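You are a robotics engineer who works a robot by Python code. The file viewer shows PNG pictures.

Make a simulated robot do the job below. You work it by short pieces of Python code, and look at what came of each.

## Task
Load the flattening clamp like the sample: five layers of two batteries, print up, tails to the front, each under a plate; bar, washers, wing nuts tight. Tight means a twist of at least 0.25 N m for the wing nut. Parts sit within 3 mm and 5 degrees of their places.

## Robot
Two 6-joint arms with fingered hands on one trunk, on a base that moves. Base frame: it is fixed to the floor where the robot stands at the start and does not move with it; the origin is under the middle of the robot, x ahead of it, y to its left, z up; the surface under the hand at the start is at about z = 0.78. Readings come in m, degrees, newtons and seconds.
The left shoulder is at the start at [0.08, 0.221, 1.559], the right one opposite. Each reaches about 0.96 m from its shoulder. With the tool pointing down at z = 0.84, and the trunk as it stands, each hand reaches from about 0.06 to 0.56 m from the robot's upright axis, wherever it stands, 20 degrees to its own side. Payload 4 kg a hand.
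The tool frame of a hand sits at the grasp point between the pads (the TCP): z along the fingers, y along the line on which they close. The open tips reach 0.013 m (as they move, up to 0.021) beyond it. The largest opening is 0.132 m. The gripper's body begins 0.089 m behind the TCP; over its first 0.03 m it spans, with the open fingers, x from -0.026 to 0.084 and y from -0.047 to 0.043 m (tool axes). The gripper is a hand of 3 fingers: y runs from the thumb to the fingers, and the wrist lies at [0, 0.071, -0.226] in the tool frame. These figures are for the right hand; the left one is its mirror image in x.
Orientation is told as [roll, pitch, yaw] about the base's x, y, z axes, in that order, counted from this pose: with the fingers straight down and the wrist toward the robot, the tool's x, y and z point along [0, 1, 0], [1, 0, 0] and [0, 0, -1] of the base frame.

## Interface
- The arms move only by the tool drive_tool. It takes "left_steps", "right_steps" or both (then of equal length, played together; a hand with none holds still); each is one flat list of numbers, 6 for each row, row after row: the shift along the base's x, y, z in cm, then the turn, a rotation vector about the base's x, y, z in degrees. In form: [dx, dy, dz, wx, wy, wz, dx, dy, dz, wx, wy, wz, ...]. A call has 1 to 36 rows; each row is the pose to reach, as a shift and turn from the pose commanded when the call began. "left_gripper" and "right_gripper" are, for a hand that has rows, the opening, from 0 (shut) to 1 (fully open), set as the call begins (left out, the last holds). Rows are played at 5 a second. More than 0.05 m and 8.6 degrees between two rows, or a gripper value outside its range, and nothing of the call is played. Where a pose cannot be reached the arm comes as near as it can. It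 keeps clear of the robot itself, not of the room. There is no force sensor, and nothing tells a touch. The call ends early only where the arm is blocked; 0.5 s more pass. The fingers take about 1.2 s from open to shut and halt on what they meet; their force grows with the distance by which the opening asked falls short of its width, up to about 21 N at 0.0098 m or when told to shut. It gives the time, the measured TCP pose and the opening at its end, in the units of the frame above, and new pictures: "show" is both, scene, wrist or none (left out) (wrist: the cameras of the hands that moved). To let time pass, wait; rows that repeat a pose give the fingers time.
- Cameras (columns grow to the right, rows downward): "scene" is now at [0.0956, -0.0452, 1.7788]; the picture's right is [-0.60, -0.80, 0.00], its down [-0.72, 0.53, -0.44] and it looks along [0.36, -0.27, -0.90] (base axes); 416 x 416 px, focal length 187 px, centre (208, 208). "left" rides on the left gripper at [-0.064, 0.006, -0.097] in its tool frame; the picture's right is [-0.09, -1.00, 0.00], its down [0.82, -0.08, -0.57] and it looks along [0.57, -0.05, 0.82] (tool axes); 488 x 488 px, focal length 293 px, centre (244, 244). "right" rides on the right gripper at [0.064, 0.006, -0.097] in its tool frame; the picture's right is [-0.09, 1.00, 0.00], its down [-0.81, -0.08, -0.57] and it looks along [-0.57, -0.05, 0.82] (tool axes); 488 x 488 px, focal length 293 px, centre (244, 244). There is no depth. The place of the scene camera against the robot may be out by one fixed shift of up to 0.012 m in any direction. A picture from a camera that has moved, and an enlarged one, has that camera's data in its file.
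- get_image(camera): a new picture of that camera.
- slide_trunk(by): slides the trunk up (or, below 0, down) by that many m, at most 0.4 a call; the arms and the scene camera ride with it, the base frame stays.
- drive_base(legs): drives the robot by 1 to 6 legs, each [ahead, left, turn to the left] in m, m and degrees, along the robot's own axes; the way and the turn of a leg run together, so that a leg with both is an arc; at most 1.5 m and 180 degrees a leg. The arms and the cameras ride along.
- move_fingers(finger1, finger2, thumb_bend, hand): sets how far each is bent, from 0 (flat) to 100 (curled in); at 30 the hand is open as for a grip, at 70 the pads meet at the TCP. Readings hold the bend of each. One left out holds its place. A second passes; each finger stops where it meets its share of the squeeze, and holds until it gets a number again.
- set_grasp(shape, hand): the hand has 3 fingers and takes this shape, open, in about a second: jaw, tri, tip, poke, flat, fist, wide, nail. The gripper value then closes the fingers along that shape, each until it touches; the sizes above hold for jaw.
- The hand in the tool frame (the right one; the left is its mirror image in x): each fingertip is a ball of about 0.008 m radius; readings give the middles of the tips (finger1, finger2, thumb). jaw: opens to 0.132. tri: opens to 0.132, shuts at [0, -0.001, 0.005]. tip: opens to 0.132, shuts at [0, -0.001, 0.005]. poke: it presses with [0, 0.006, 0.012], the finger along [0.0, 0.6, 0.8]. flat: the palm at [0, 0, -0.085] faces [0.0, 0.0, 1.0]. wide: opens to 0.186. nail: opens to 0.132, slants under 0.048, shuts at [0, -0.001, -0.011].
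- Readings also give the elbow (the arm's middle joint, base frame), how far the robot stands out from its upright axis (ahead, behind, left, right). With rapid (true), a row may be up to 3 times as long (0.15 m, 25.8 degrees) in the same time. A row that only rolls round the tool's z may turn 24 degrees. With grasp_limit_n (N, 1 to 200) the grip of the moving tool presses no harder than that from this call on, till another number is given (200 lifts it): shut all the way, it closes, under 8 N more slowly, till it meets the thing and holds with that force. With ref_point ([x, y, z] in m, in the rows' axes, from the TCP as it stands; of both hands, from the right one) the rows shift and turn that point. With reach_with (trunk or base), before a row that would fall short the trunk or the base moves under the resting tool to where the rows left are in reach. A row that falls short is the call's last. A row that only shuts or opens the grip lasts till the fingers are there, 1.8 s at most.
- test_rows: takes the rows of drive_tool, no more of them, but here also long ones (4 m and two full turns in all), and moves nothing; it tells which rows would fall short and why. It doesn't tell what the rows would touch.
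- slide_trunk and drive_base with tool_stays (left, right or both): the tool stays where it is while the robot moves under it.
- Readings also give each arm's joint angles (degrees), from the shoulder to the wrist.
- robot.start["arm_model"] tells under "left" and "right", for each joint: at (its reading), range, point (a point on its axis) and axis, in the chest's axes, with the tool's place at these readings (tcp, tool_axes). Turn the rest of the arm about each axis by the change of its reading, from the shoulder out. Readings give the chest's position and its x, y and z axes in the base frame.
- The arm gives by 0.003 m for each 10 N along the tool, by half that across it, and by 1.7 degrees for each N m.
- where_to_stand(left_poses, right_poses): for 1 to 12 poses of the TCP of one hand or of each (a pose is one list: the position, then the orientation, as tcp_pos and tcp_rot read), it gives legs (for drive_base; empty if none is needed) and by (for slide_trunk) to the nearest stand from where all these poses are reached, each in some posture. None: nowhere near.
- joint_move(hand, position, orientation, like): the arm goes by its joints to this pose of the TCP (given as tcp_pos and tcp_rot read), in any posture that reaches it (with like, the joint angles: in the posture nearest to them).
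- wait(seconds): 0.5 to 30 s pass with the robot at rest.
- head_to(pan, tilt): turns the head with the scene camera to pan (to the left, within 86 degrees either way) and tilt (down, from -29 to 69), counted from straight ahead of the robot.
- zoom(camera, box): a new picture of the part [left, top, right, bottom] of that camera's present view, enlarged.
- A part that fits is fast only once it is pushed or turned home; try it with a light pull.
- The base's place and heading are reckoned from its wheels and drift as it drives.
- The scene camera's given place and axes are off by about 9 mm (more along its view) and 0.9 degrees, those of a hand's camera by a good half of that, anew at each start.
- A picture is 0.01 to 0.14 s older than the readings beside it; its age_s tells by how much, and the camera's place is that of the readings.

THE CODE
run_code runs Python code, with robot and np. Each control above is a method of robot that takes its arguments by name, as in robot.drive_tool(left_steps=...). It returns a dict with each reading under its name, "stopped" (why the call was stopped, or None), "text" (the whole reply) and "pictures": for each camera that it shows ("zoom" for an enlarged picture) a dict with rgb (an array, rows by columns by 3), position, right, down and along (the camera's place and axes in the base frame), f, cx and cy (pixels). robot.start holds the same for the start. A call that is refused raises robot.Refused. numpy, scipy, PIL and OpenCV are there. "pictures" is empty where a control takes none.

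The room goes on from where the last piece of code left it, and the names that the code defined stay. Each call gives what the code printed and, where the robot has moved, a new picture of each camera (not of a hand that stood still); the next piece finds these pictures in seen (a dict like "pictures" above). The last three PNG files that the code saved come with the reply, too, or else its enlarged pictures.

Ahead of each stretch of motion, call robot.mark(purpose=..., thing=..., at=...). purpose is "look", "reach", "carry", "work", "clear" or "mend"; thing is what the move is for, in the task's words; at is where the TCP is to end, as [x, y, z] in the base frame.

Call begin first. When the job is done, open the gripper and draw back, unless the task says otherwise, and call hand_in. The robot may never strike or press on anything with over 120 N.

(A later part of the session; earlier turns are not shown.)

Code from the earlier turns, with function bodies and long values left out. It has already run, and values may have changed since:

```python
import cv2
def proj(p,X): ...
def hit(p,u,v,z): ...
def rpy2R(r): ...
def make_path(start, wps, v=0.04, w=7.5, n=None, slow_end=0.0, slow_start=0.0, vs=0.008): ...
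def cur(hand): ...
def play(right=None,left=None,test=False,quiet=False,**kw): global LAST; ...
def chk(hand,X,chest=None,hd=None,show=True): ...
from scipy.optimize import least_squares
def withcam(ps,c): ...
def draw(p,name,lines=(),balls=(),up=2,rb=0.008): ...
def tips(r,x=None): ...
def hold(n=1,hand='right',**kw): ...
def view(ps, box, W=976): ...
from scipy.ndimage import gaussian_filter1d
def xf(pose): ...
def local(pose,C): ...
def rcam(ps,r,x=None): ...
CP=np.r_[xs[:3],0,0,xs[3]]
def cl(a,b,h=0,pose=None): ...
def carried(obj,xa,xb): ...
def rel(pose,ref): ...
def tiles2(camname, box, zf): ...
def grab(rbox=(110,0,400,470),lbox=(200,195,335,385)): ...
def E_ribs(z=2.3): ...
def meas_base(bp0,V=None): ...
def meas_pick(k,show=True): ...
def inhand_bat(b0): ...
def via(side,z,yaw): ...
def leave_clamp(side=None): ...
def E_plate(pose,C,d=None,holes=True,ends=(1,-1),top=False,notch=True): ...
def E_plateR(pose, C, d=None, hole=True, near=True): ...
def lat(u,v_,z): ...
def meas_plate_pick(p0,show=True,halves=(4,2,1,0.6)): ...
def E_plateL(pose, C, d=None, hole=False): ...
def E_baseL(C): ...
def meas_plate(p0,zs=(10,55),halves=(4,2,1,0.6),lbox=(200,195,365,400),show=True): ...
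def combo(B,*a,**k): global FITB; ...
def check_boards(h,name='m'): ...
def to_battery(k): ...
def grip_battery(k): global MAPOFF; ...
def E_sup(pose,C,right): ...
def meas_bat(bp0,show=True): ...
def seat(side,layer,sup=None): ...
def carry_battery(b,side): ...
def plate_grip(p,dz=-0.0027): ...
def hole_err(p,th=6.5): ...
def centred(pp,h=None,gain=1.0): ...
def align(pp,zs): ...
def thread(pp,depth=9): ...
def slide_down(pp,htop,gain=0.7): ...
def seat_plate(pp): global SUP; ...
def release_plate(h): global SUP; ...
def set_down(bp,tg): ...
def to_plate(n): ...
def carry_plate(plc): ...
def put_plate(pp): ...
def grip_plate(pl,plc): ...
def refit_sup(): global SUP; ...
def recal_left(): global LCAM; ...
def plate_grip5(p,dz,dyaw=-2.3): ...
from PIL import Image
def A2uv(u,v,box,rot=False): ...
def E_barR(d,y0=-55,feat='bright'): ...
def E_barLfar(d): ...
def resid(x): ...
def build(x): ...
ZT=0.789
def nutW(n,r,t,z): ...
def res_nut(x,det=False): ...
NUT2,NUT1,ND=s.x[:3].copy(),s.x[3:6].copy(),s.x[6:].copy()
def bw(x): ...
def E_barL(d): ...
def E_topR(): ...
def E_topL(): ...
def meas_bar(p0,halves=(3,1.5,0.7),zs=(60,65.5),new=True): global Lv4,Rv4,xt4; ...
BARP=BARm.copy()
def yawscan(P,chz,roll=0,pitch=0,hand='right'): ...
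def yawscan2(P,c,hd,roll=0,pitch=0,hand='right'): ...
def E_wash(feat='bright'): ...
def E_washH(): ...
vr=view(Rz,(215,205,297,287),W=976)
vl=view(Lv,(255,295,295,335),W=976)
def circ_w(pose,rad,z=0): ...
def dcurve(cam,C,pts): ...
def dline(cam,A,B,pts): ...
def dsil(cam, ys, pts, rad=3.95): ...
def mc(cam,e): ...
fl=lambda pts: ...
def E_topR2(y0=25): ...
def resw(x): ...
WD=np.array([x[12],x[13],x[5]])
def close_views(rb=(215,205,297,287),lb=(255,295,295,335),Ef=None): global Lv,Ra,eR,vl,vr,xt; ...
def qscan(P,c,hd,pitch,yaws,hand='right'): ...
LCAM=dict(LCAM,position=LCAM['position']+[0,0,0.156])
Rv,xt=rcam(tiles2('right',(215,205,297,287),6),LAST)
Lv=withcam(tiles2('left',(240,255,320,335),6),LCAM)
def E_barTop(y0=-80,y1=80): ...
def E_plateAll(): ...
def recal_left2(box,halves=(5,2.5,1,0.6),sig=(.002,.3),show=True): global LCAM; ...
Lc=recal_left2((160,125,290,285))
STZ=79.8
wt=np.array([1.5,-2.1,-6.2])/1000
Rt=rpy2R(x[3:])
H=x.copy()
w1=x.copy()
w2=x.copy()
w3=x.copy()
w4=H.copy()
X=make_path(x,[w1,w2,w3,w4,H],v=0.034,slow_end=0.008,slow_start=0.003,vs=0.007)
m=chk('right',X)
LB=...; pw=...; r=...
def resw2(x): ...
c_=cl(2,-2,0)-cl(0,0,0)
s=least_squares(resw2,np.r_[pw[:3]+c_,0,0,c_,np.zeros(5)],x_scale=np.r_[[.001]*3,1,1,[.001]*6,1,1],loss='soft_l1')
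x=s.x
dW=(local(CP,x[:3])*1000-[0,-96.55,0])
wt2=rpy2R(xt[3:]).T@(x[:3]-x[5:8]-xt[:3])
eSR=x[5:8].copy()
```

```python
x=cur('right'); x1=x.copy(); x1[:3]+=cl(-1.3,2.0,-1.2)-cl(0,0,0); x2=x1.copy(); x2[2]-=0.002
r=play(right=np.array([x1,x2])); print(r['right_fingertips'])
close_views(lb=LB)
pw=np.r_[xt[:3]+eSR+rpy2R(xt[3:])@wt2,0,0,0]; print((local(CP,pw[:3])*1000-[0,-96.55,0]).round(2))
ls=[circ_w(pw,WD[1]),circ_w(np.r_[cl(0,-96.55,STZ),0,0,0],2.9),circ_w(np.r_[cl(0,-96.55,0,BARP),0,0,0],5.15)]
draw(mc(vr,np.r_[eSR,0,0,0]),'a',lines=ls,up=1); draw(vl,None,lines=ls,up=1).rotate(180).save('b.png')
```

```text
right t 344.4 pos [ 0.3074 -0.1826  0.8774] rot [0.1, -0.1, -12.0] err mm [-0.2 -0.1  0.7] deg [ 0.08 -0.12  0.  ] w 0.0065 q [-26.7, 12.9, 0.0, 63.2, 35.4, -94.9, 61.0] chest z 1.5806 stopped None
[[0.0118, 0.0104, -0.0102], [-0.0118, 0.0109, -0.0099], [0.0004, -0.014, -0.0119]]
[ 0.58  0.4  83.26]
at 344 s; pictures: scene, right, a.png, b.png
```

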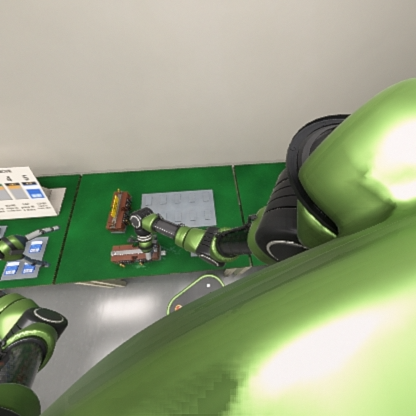

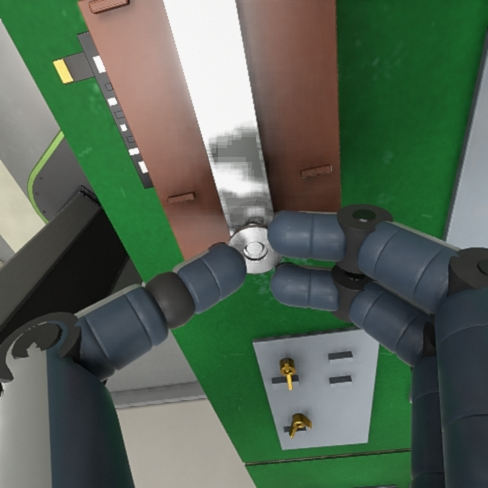

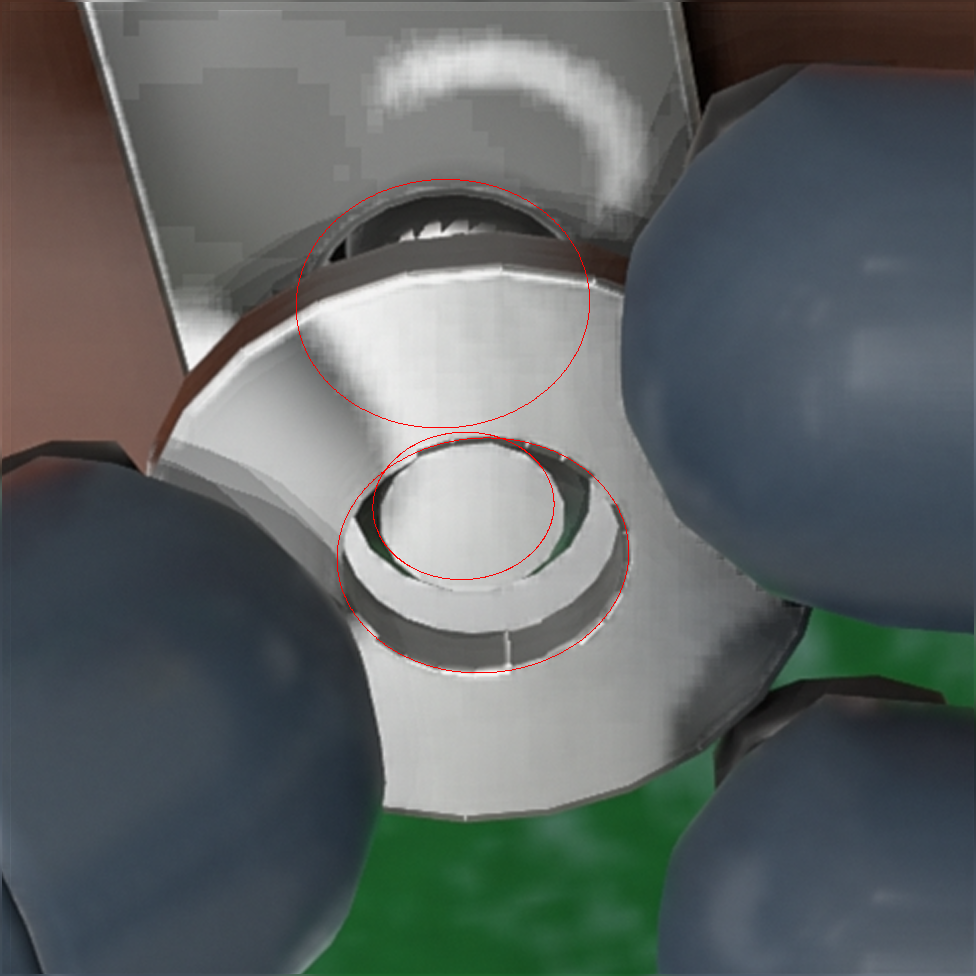

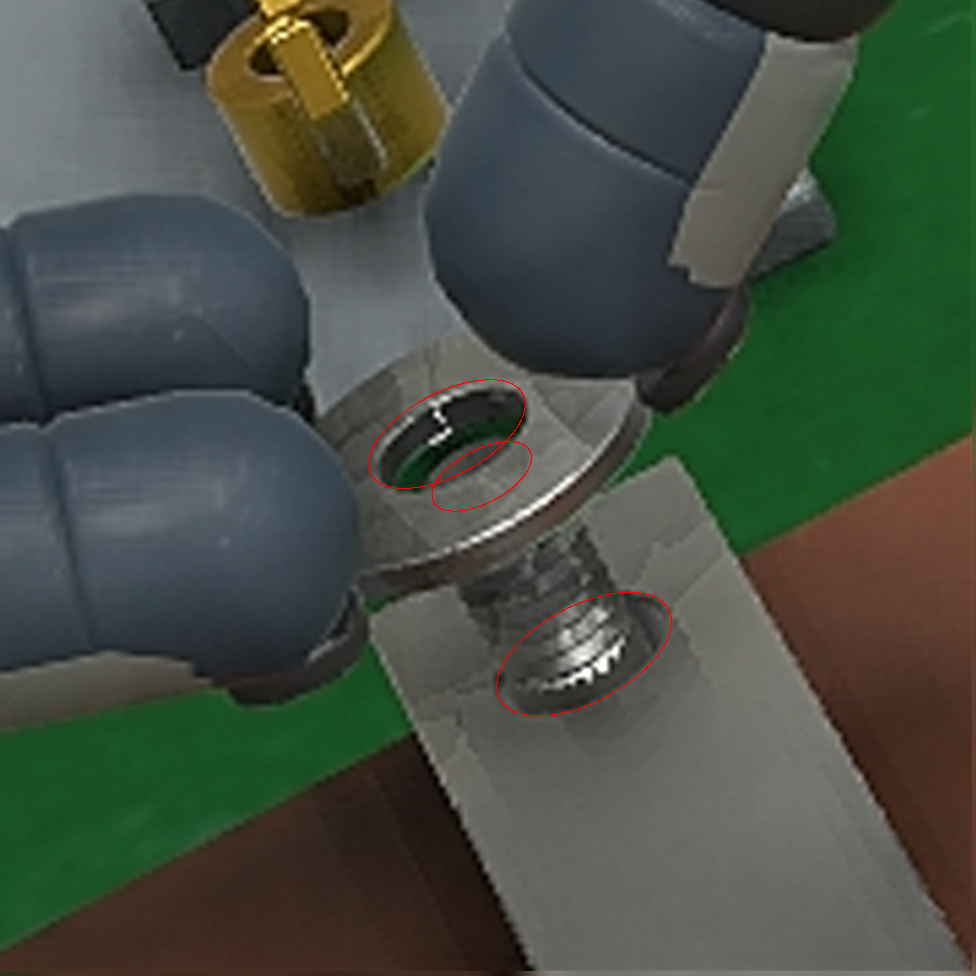

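```python
x=cur('right'); x[:3]+=cl(-0.3,-0.6,0)-cl(0,0,0)
X=np.array([x+[0,0,dz,0,0,0] for dz in (-0.0008,-0.003,-0.0055,-0.008,-0.0105,-0.0125)])
r=play(right=X); print(r['right_fingertips'])
u,v_=proj(Lc[0],cl(0,-96.55,74)); LB=(u-15,v_-15,u+15,v_+15)
close_views(lb=LB)
def pair(name='a'):
    I=Image.new('RGB',(1200,600)); I.paste(Image.fromarray(vr['rgb']).resize((600,600),Image.LANCZOS),(0,0)); I.paste(Image.fromarray(vl['rgb']).rotate(180).resize((600,600),Image.LANCZOS),(600,0)); I.save(name+'.png')
pair()
```

```text
right t 346.6 pos [ 0.3069 -0.1832  0.8636] rot [0.1, -0.1, -12.0] err mm [-0.3 -0.1 -0.6] deg [ 0.08 -0.12  0.  ] w 0.0065 q [-26.7, 13.6, 0.0, 60.1, 35.3, -93.0, 59.5] chest z 1.5806 stopped None
[[0.0118, 0.0104, -0.0102], [-0.0118, 0.0109, -0.0099], [0.0004, -0.014, -0.0119]]
at 347 s; pictures: scene, right, a.png
```

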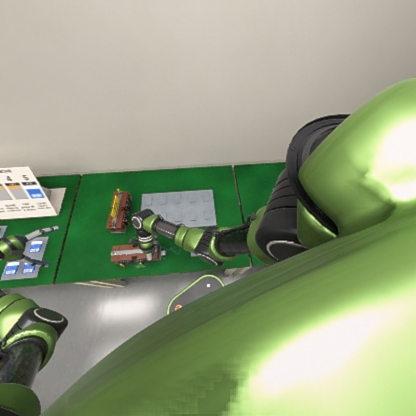

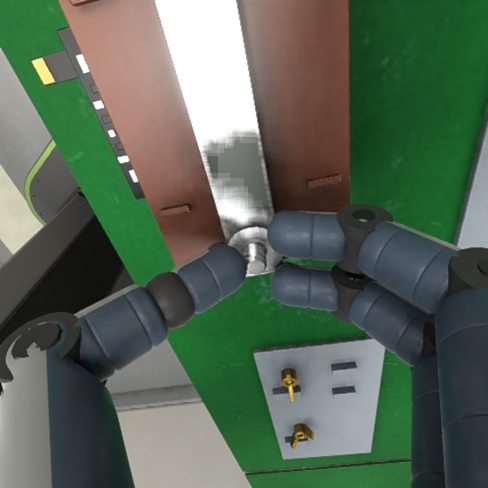

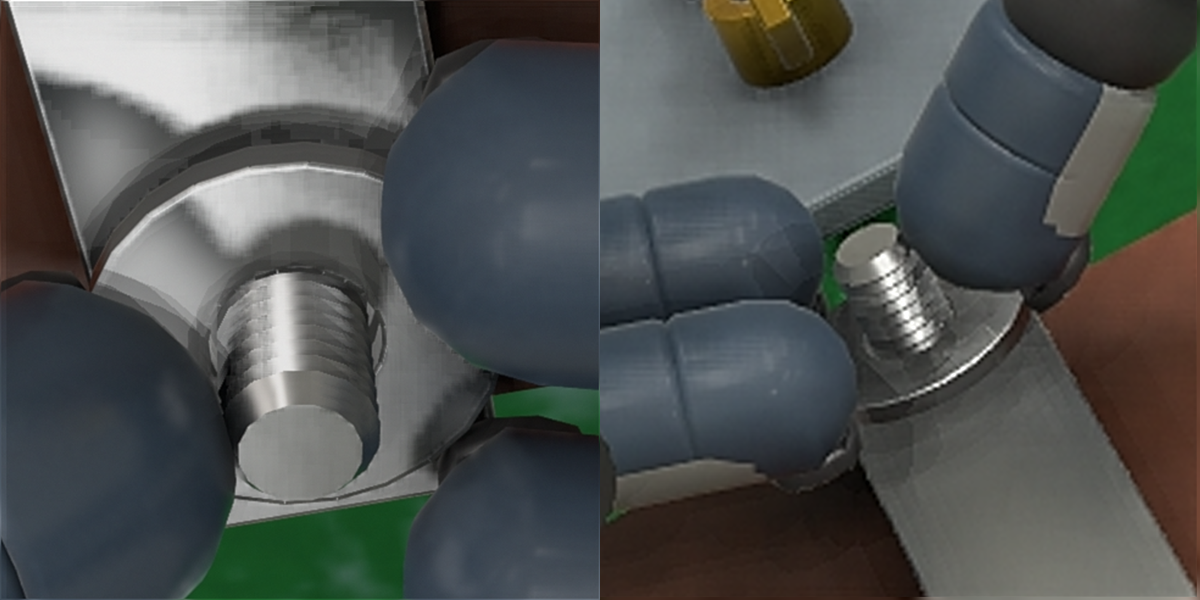

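```python
x=cur('right')
robot.mark(purpose='clear',thing='washer',at=[float(x[0]),float(x[1]),0.886])
r=hold(1,right_gripper=0.16); print(r['right_fingertips'])
close_views(lb=LB); pair('b'); VLW2=vl; LVW2=Lv
PIT=-7.5
def nut_tcp(c,z,yaw,oy=3.65,ox=1.6):
    a=np.radians(yaw); hy=np.array([np.cos(a),np.sin(a)]); hx=np.array([-np.sin(a),np.cos(a)])
    return np.r_[np.array(c[:2])-hy*oy/1000-hx*ox/1000,z,0,PIT,yaw]
N1p=NUT1[:2]+[-0.0023,0.0012]
Hh=nut_tcp(N1p,0.834,NUT1[2]-90)
w1=x.copy(); w1[2]=0.886; w1[1]-=0.002
w2=np.r_[0.298,-0.245,0.888,0,-3,-10]
w3=np.r_[0.280,-0.365,0.855,0,-7,-7.5]
X=make_path(x,[w1,w2,w3,Hh],v=0.04,slow_start=0.006,vs=0.008); m=chk('right',X); print(X[:,1:3].round(3).tolist())
if min(m)>=4:
    robot.mark(purpose='reach',thing='wing nut',at=[float(Hh[0]),float(Hh[1]),0.802])
    r=play(right=X)
    LAST=robot.set_grasp(shape='jaw',hand='right')
    Rv,xt=rcam(tiles2('right',(200,130,320,250),6),LAST); print(xt)
    vn=view(Rv,(200,130,320,250))
    def nut_lines(p):
        # p: pose of the nut's base centre, yaw along the wings
        R_,t_=xf(p); W=lambda r_,s_,z_: t_+R_@np.array([r_,s_,z_])/1000
        ls=[circ_w(p,ND[0],ND[1]),circ_w(p,ND[2],ND[1]),circ_w(p,ND[9],0)]
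        for sg in (1,-1):
            for s_ in (1.66,-1.66): ls.append([W(sg*a,s_,b) for a,b in ((ND[4],ND[1]),(ND[5],ND[6]),(ND[7],ND[8]),(ND[10],ND[11]))])
            ls.append([W(sg*ND[5],s_,ND[6]) for s_ in (1.66,-1.66)])
        return ls
    draw(vn,'a',lines=nut_lines(np.r_[N1p,ZT,0,0,NUT1[2]]),up=1)
```

```text
right t 347.8 pos [ 0.3064 -0.1845  0.8641] rot [0.1, -0.1, -12.0] err mm [-0.8 -1.4 -0.1] deg [ 0.08 -0.12  0.  ] w 0.0216 q [-26.6, 13.6, 0.0, 60.1, 35.3, -93.0, 59.5] chest z 1.5806 stopped None
[[0.0127, 0.019, -0.0106], [-0.0122, 0.0184, -0.0107], [0.0, -0.02, -0.0118]]
right [22, 21, 18, 16, 14, 14, 14, 15, 17, 17] last q [ -8 -14   0  86  20 -98  38]
[[-0.183, 0.867], [-0.183, 0.874], [-0.187, 0.886], [-0.212, 0.888], [-0.249, 0.888], [-0.287, 0.882], [-0.324, 0.871], [-0.36, 0.857], [-0.391, 0.841], [-0.402, 0.834]]
right t 350.3 pos [ 0.2755 -0.4028  0.8354] rot [0.0, -7.5, -6.7] err mm [ 0.3 -0.9  1.4] deg [0.  0.  0.1] w 0.0217 q [-8.1, -14.9, 0.0, 87.4, 20.4, -97.8, 38.3] chest z 1.5798 stopped None
[ 0.27507437 -0.40272068  0.83437201 -0.17569133 -7.51608986 -6.6811553 ]
at 351 s; pictures: scene, right, b.png, a.png
```

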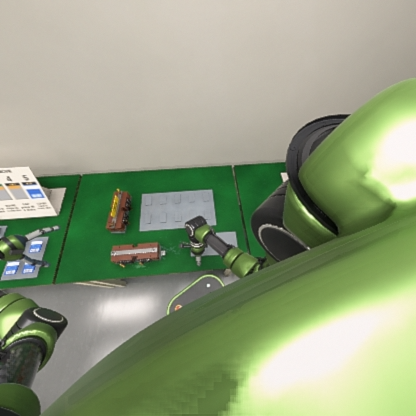

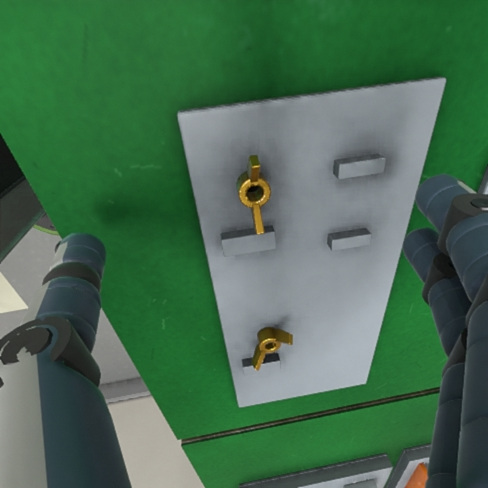

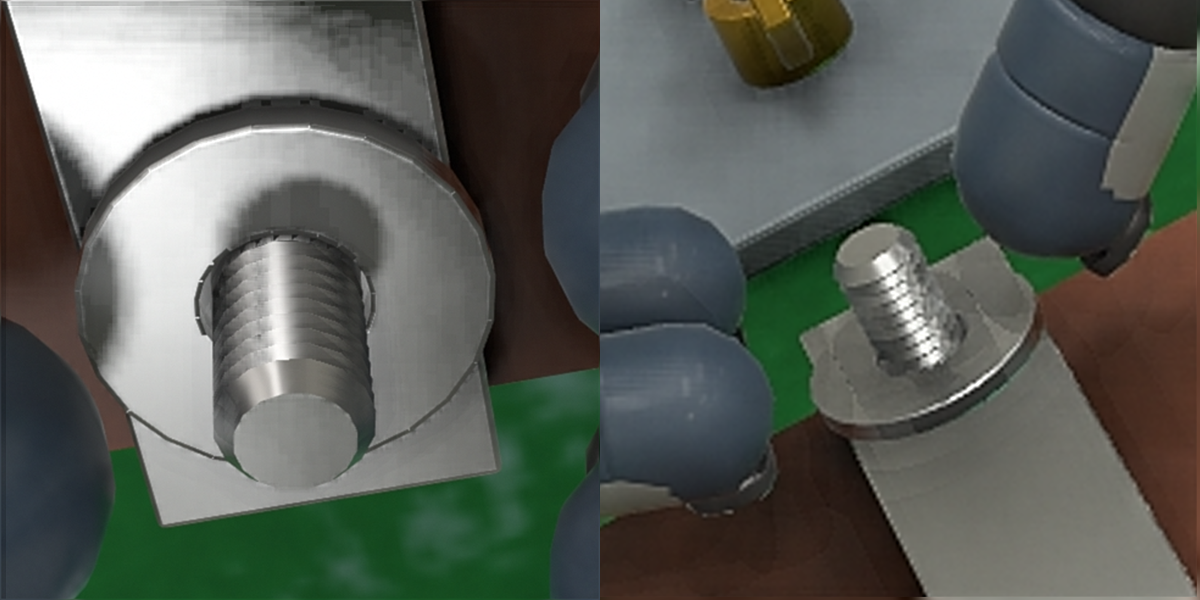

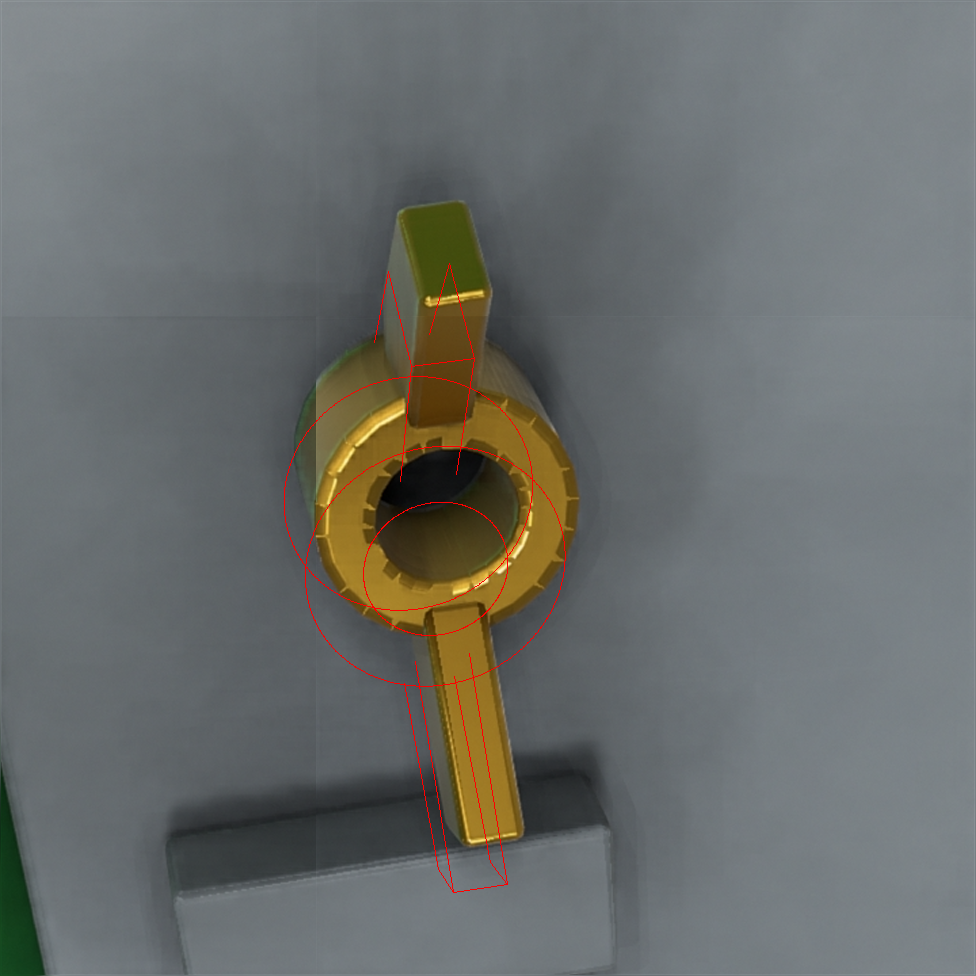

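```python
from scipy.spatial import ConvexHull
def nut_parts():
    rh,h,rb,t,r1,r2,z2,r3,z3,rbase,r4,z4=ND
    a=np.linspace(0,2*np.pi,72,endpoint=False)
    hub=np.vstack([np.stack([rbase*np.cos(a),rbase*np.sin(a),0*a],1),np.stack([rh*np.cos(a),rh*np.sin(a),0*a+h],1)])
    out=[hub]
    for sg in (1,-1): out.append(np.array([[sg*r_,s_,z_] for s_ in (t,-t) for r_,z_ in ((r1,h),(r2,z2),(r3,z3),(r4,z4),(r1+1,z4))]))
    return [o/1000 for o in out]
def nut_sil(cam,p,step=0.0008):
    # points of the nut's outline in its own frame, with outward normals in the picture
    R_,t_=xf(p); parts=nut_parts(); hulls=[]; P=[];N=[]
    for V in parts:
        U=proj(cam,V@R_.T+t_); hulls.append((V,U,ConvexHull(U)))
    for i,(V,U,Hl) in enumerate(hulls):
        for (a,b),eq in zip(Hl.simplices,Hl.equations):
            Ln=np.linalg.norm(V[a]-V[b]); n=max(1,int(Ln/step))
            for s_ in (np.arange(n)+.5)/n:
                if Ln>0.002 and min(s_,1-s_)*Ln<0.0006: continue
                X=V[a]*(1-s_)+V[b]*s_; u=proj(cam,R_@X+t_); sc=cam['f']/np.linalg.norm(t_-cam['position'])/1000
                if all(((H2.equations[:,:2]@u+H2.equations[:,2]).max()>0.7*sc) for j,(_,_,H2) in enumerate(hulls) if j!=i): P.append(X); N.append(eq[:2])
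    return np.array(P),np.array(N)
def goldness(rgb):
    v=rgb.astype(np.float32); return (np.minimum(v[...,0],v[...,1]*1.25)-v[...,2])/(v.sum(-1)/3+25)
def nut_edges(cam,p,half):
    P,N=nut_sil(cam,p); R_,t_=xf(p); U=proj(cam,P@R_.T+t_); sc=cam['f']/np.linalg.norm(t_-cam['position'])/1000
    if 'gold' not in cam: cam['gold']=goldness(np.asarray(cam['rgb']))
    s=np.arange(-half*sc-6,half*sc+6,0.5); T=np.stack([-N[:,1],N[:,0]],1)
    g=U[:,None,None]+s[None,:,None,None]*N[:,None,None]+np.linspace(-2,2,3)[None,None,:,None]*T[:,None,None]
    v=cv2.remap(cam['gold'],(g[...,0].reshape(len(P),-1)-.5).astype(np.float32),(g[...,1].reshape(len(P),-1)-.5).astype(np.float32),cv2.INTER_LINEAR,borderMode=cv2.BORDER_REPLICATE).reshape(len(P),len(s),3).mean(2)
    m=-gaussian_filter1d(v,4,axis=1,order=1); j=m.argmax(1); ok=(m.max(1)>0.012)&(j>3)&(j<len(s)-4)
    return P[ok],N[ok],(U+N*s[j][:,None])[ok],sc
def fit_nut(cams,p0,sig,halves=(2,1,0.5),keep=None):
    p0=np.array(p0,float); sig=np.array(sig,float); p=p0.copy()
    for half in halves:
        ms=[nut_edges(c,p,half) for c in cams]
        if keep: ms=[tuple(a[k(m)] for a in m[:3])+(m[3],) if k else m for m,k in zip(ms,keep)]
        def res(u,det=False):
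            R_,t_=xf(p0+u*sig); o=[((proj(c,P@R_.T+t_)-U)*N).sum(1)/sc for c,(P,N,U,sc) in zip(cams,ms)]
            if det: return o
            r=np.concatenate(o)/(0.2*max(1,half)); return np.r_[np.sign(r)*np.sqrt(np.log1p(r*r)),u]
        s=least_squares(res,(p-p0)/sig); p=p0+s.x*sig
    print(' '.join('%d/%d med %.2f'%((np.abs(r)<0.25).sum(),len(r),np.median(np.abs(r))) for r in res(s.x,True)))
    return p
c=hit(vn,447,514,ZT+ND[1]/1000)
pn=fit_nut([vn],np.r_[c[:2],ZT,0,0,NUT1[2]],[.002,.002,.001,.01,.01,3],halves=(1,0.5)); print(pn.round(4))
draw(vn,'a',lines=nut_lines(pn),up=1)
```

```text
92/124 med 0.13
[ 0.2805 -0.3982  0.788   0.0002  0.0002 83.5328]
at 351 s; pictures: a.png
```

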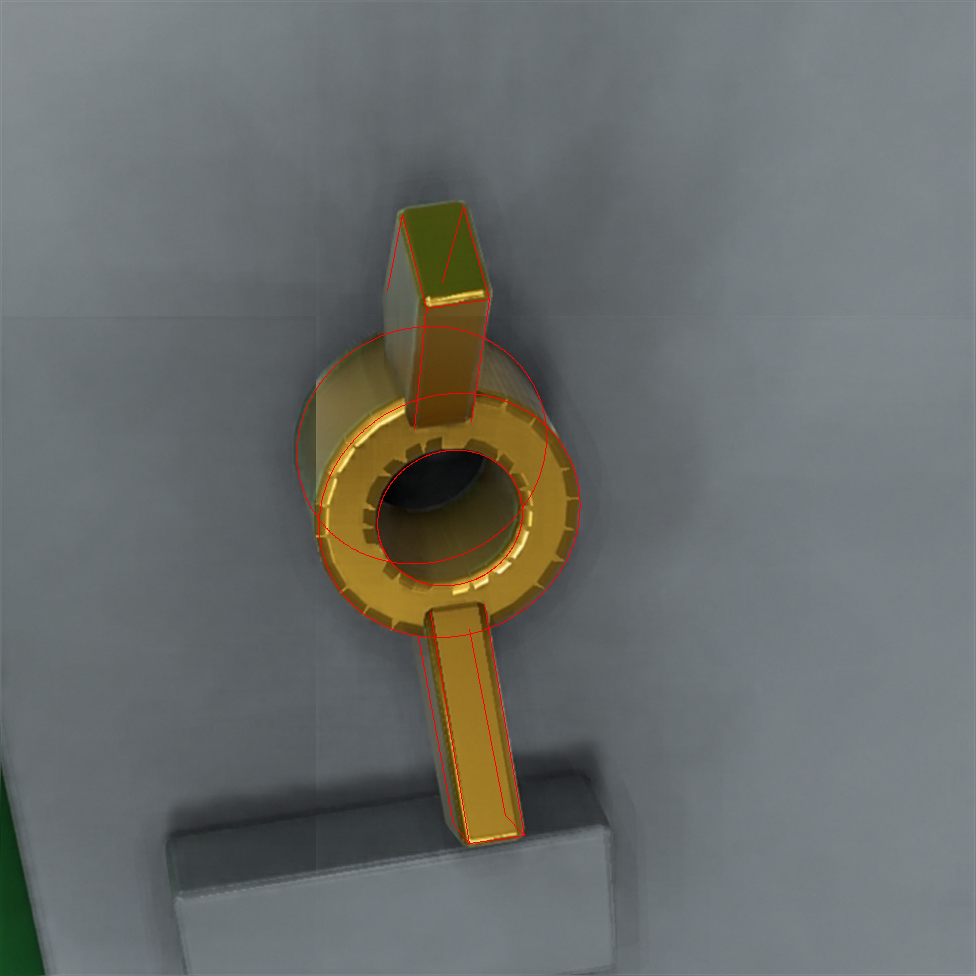

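```python
off=cur('right')[:3]-xt[:3]; print(off)
Nc=np.array([0.2805,-0.3980])
G=nut_tcp(Nc+off[:2]*0.5,0.8012,pn[5]-90)
A=G.copy(); A[2]=0.824
X=make_path(cur('right'),[A,G],v=0.007,slow_end=0.005,vs=0.004); print(X[:,2].round(4))
robot.mark(purpose='reach',thing='wing nut',at=[float(v) for v in G[:3]])
r=play(right=X,right_gripper=0.018/0.132,grasp_limit_n=12); print(r['right_fingertips'])
Rv,xt=rcam(tiles2('right',(195,170,335,310),5),LAST); print(xt)
vn=view(Rv,(195,170,335,310))
pn2=fit_nut([vn],np.r_[Nc,0.7887,0,0,pn[5]],[.002,.002,.001,.01,.01,3],halves=(2,1,0.5)); print(pn2.round(4))
def in_head(P,x):
    a=np.radians(x[5]); d=(P-x[:3])*1000; return np.array([-np.sin(a)*d[0]+np.cos(a)*d[1],np.cos(a)*d[0]+np.sin(a)*d[1],d[2]]).round(2)
print('nut base from TCP (side, ahead, up)',in_head(pn2[:3],xt))
draw(vn,'a',lines=nut_lines(pn2),balls=tips(r,xt),up=1)
```

```text
[ 0.00011123  0.00082695 -0.00037201]
[0.8323 0.8272 0.8213 0.8153 0.8095 0.8055 0.8023 0.8012]
right t 353.5 pos [ 0.2772 -0.4009  0.8004] rot [0.1, -7.5, -6.4] err mm [ 0.5 -2.1 -0.8] deg [ 0.1  -0.01  0.08] w 0.0225 q [-8.3, -12.1, 0.0, 78.7, 20.2, -92.4, 36.0] chest z 1.5797 stopped None
[[0.0121, 0.0133, 0.0027], [-0.0122, 0.0128, 0.0021], [-0.0003, -0.0143, 0.0005]]
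[ 0.27685854 -0.3995675   0.80071267  0.02951395 -7.41071126 -6.39563003]
100/114 med 0.11
[ 0.2794 -0.3994  0.7882  0.0001  0.0002 87.0723]
nut base from TCP (side, ahead, up) [  0.49   2.51 -12.51]
at 354 s; pictures: scene, right, a.png
```

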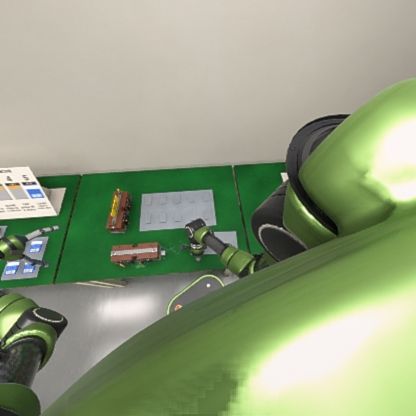

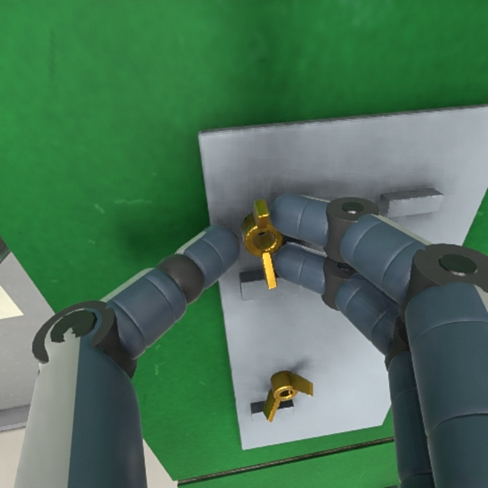

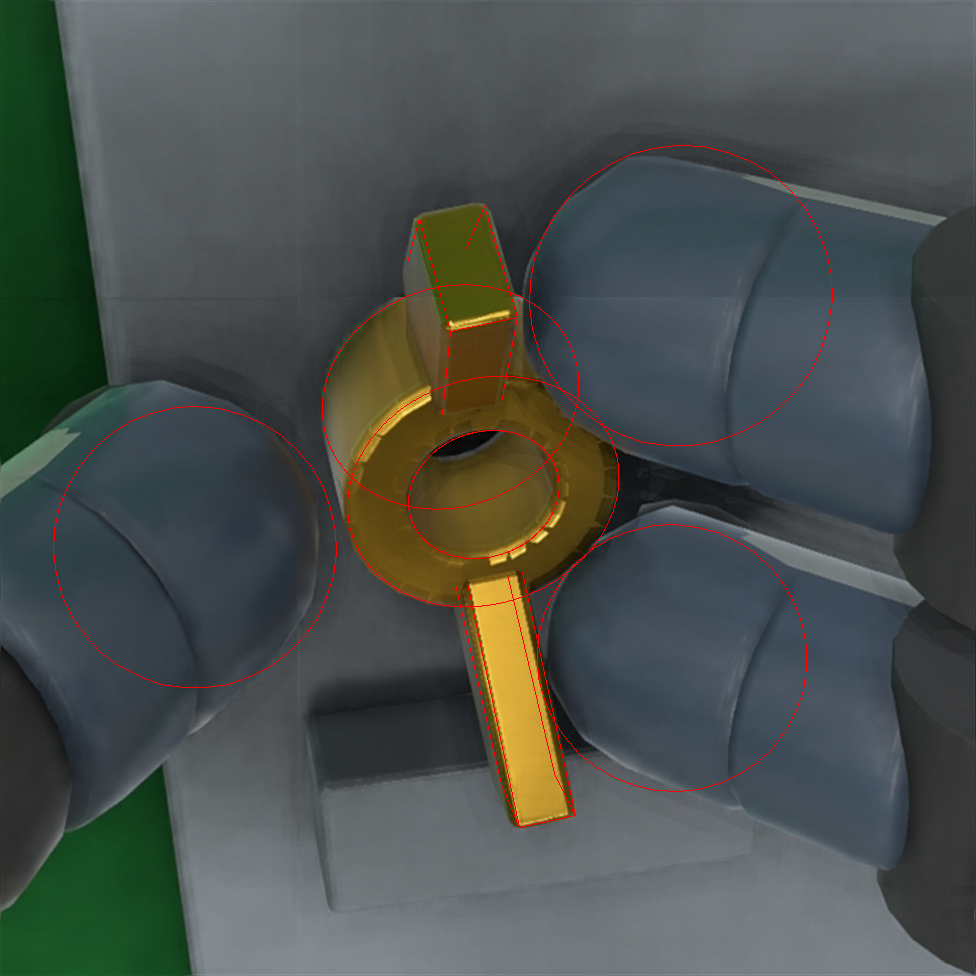

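```python
g=robot.get_image(camera='right'); print({k:v for k,v in g.items() if k.startswith('right') or k=='t'})
print(LAST['text'][:1500])
Lv=withcam(tiles2('left',(240,255,320,335),6),LCAM)
u,v_=proj(Lv[0],np.r_[Nc,0.805])
vl=view(Lv,(u-18,v_-18,u+18,v_+18))
draw(vl,None,lines=[],balls=[],up=1).rotate(180).save('a.png')
```

```text
{}
t: 353.5
left_tcp_pos: [0.3404, 0.1757, 1.0578]
left_tcp_rot: [14.4, 24.1, 151.0]
left_grip_width: 0.132
left_shape: jaw
left_bend: [30.0, 30.0, 30.0]
left_fingertips: [[-0.0116, 0.0744, 0.0049], [0.0119, 0.0746, 0.0051], [0.0002, -0.0746, 0.0034]]
left_joint angles: [29.3, 27.8, 0.0, 62.6, 65.4, -95.4, 102.3]
left_elbow: [0.0342, 0.0171, 1.265]
right_tcp_pos: [0.2772, -0.4009, 0.8004]
right_tcp_rot: [0.1, -7.5, -6.4]
right_grip_width: 0.0225
right_shape: jaw
right_bend: [68.0, 68.0, 63.0]
right_fingertips: [[0.0121, 0.0133, 0.0027], [-0.0122, 0.0128, 0.0021], [-0.0003, -0.0143, 0.0005]]
right_joint angles: [-8.3, -12.1, 0.0, 78.7, 20.2, -92.4, 36.0]
right_elbow: [0.0648, -0.5716, 1.2046]
right joints allow a turn about the tool's z of: [110.0, -220.0]
trunk travel left (down, up): [-0.832, 0.008]
robot x, y, heading: [-0.0662, -0.3844, 25.2]
stands out: [0.68, 0.29, 0.554, 0.301]
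chest position: [-0.0638, -0.3818, 1.5797]
chest axes: [[0.9044, 0.4267, -0.0019], [-0.4267, 0.9044, -0.0008], [0.0014, 0.0016, 1.0]]
head pan, tilt: [-36.6, 63.5]
at 354 s; pictures: a.png
```

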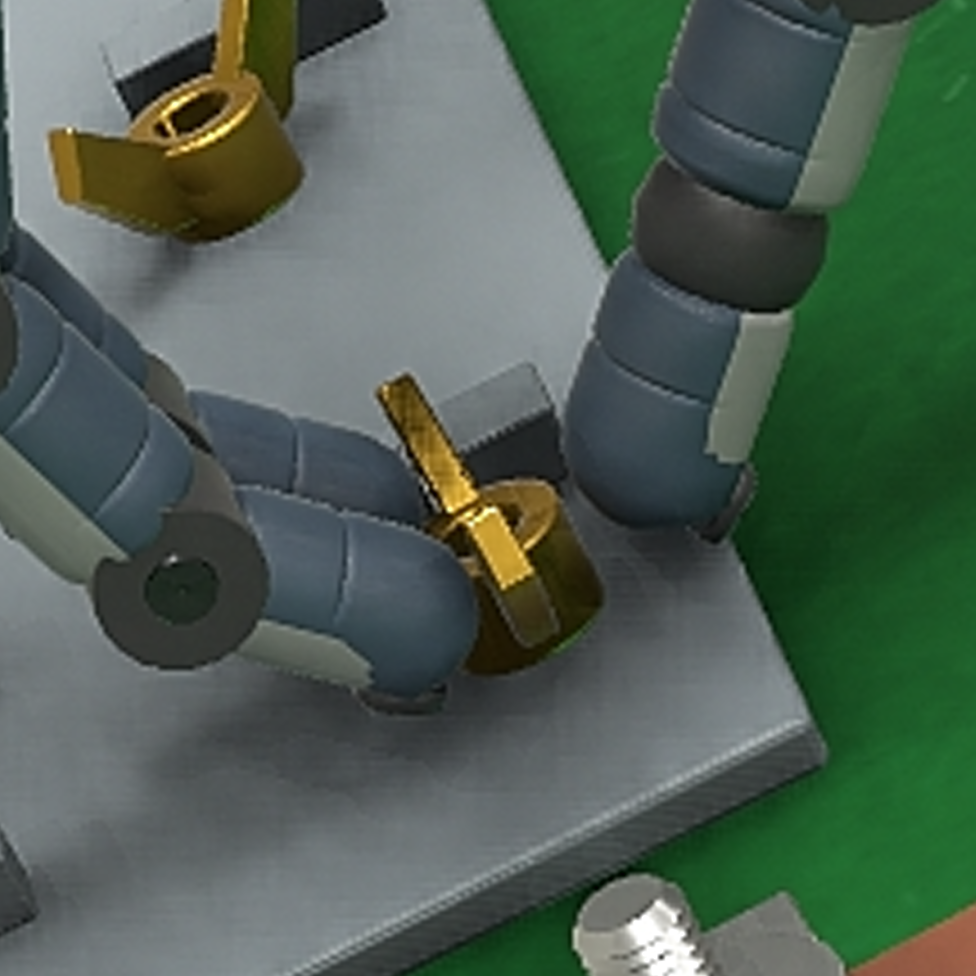

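```python
x=cur('right'); a=np.radians(x[5]); hy=np.array([np.cos(a),np.sin(a),0]); hx=np.array([-np.sin(a),np.cos(a),0])
x[:3]+=-0.0009*hx-0.0009*hy+[0,0,0.0006]
r=play(right=np.array([x]*4),right_gripper=0.0,grasp_limit_n=12); print(r['right_fingertips'],r['right_bend'])
Rv,xt=rcam(tiles2('right',(195,170,335,310),5),LAST); print(xt)
vn=view(Rv,(195,170,335,310))
pn3=fit_nut([vn],pn2,[.002,.002,.001,3,3,3],halves=(2,1,0.5)); print(pn3.round(4))
print('nut base from TCP (side, ahead, up)',in_head(pn3[:3],xt))
draw(vn,'a',lines=nut_lines(pn3),balls=tips(r,xt),up=1)
Lv=withcam(tiles2('left',(240,255,320,335),6),LCAM)
vl=view(Lv,(u-18,v_-18,u+18,v_+18)); Image.fromarray(vl['rgb']).rotate(180).save('b.png')
```

```text
right t 354.7 pos [ 0.2762 -0.4019  0.8023] rot [0.1, -7.6, -6.4] err mm [ 0.4 -2.3  0.5] deg [ 0.09 -0.11  0.08] w 0.0136 q [-8.4, -12.3, 0.0, 79.2, 20.2, -92.5, 36.2] chest z 1.5798 stopped None
[[0.0123, 0.0107, 0.0042], [-0.0122, 0.0114, 0.0046], [-0.0001, -0.011, 0.0019]] [69.0, 69.0, 66.0]
[ 0.27597619 -0.40075953  0.80205919  0.05792006 -7.56849228 -6.40694631]
73/88 med 0.09
[ 0.2791 -0.401   0.788  -3.2068  0.3007 86.7107]
nut base from TCP (side, ahead, up) [  0.08   3.17 -14.01]
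at 355 s; pictures: scene, right, a.png, b.png
```

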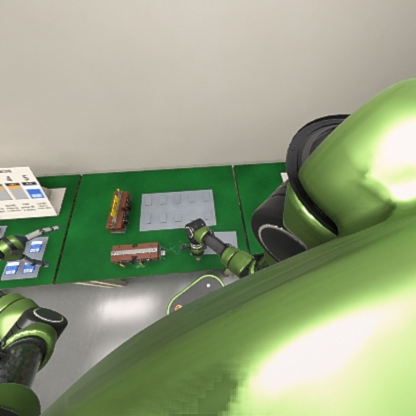

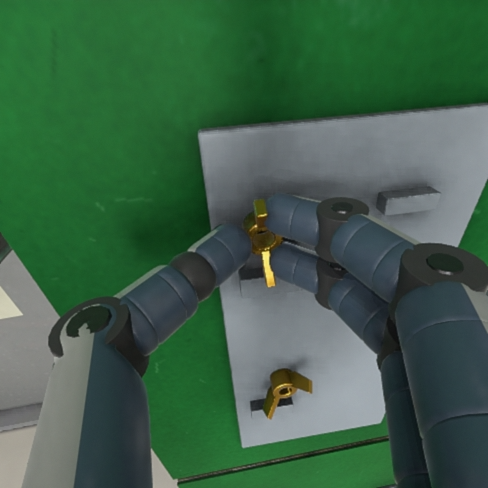

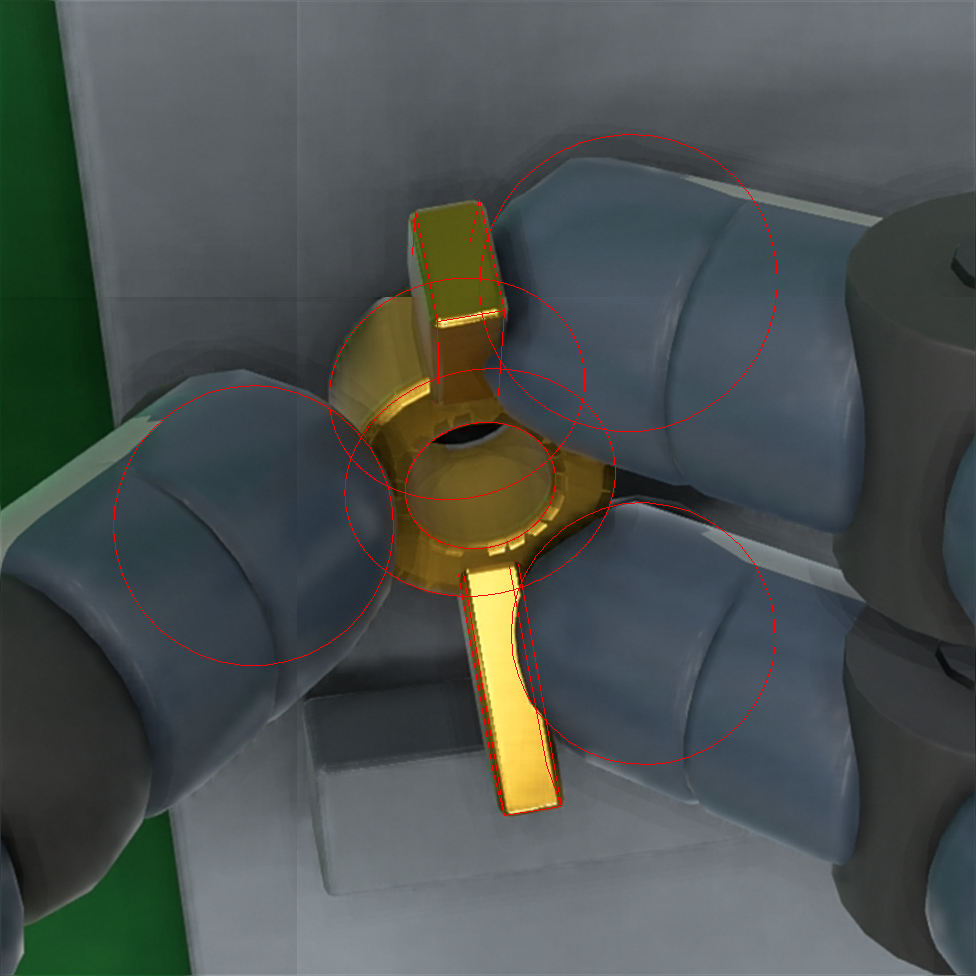

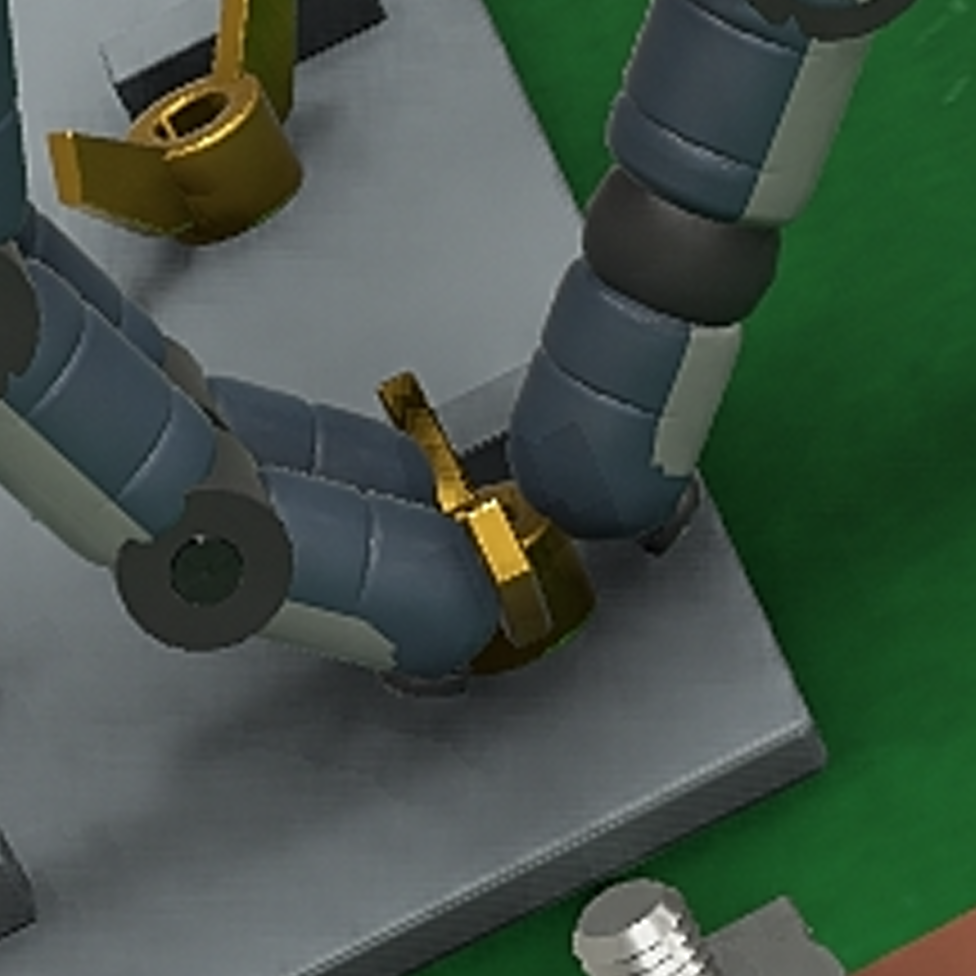

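```python
robot.mark(purpose='mend',thing='wing nut',at=[float(v) for v in cur('right')[:3]])
r=hold(1,right_gripper=0.017/0.132); print(r['right_fingertips'],r['right_bend'])
Rv,xt=rcam(tiles2('right',(195,170,335,310),5),LAST); print(xt)
vn=view(Rv,(195,170,335,310))
pn3=fit_nut([vn],np.r_[pn3[:3],0,0,pn3[5]],[.002,.002,.001,.01,.01,3],halves=(2,1,0.5)); print(pn3.round(4))
print('nut base from TCP (side, ahead, up)',in_head(pn3[:3],xt))
draw(vn,'a',lines=nut_lines(pn3),balls=tips(r,xt),up=1)
Lv=withcam(tiles2('left',(240,255,320,335),6),LCAM)
vl=view(Lv,(u-18,v_-18,u+18,v_+18)); Image.fromarray(vl['rgb']).rotate(180).save('b.png')
```

```text
right t 355.6 pos [ 0.2763 -0.402   0.8018] rot [0.1, -7.6, -6.4] err mm [ 0.5 -2.4 -0. ] deg [ 0.09 -0.11  0.08] w 0.0171 q [-8.4, -12.2, 0.0, 79.1, 20.2, -92.5, 36.2] chest z 1.5798 stopped None
[[0.0121, 0.0116, 0.0036], [-0.0118, 0.0124, 0.004], [0.0005, -0.0142, 0.0026]] [68.0, 68.0, 65.0]
[ 0.27599947 -0.40078758  0.80181121  0.0498716  -7.56175079 -6.40054989]
85/111 med 0.13
[ 0.2789 -0.4007  0.7882 -0.      0.0002 86.5539]
nut base from TCP (side, ahead, up) [  0.38   2.91 -13.65]
at 356 s; pictures: scene, right, a.png, b.png
```

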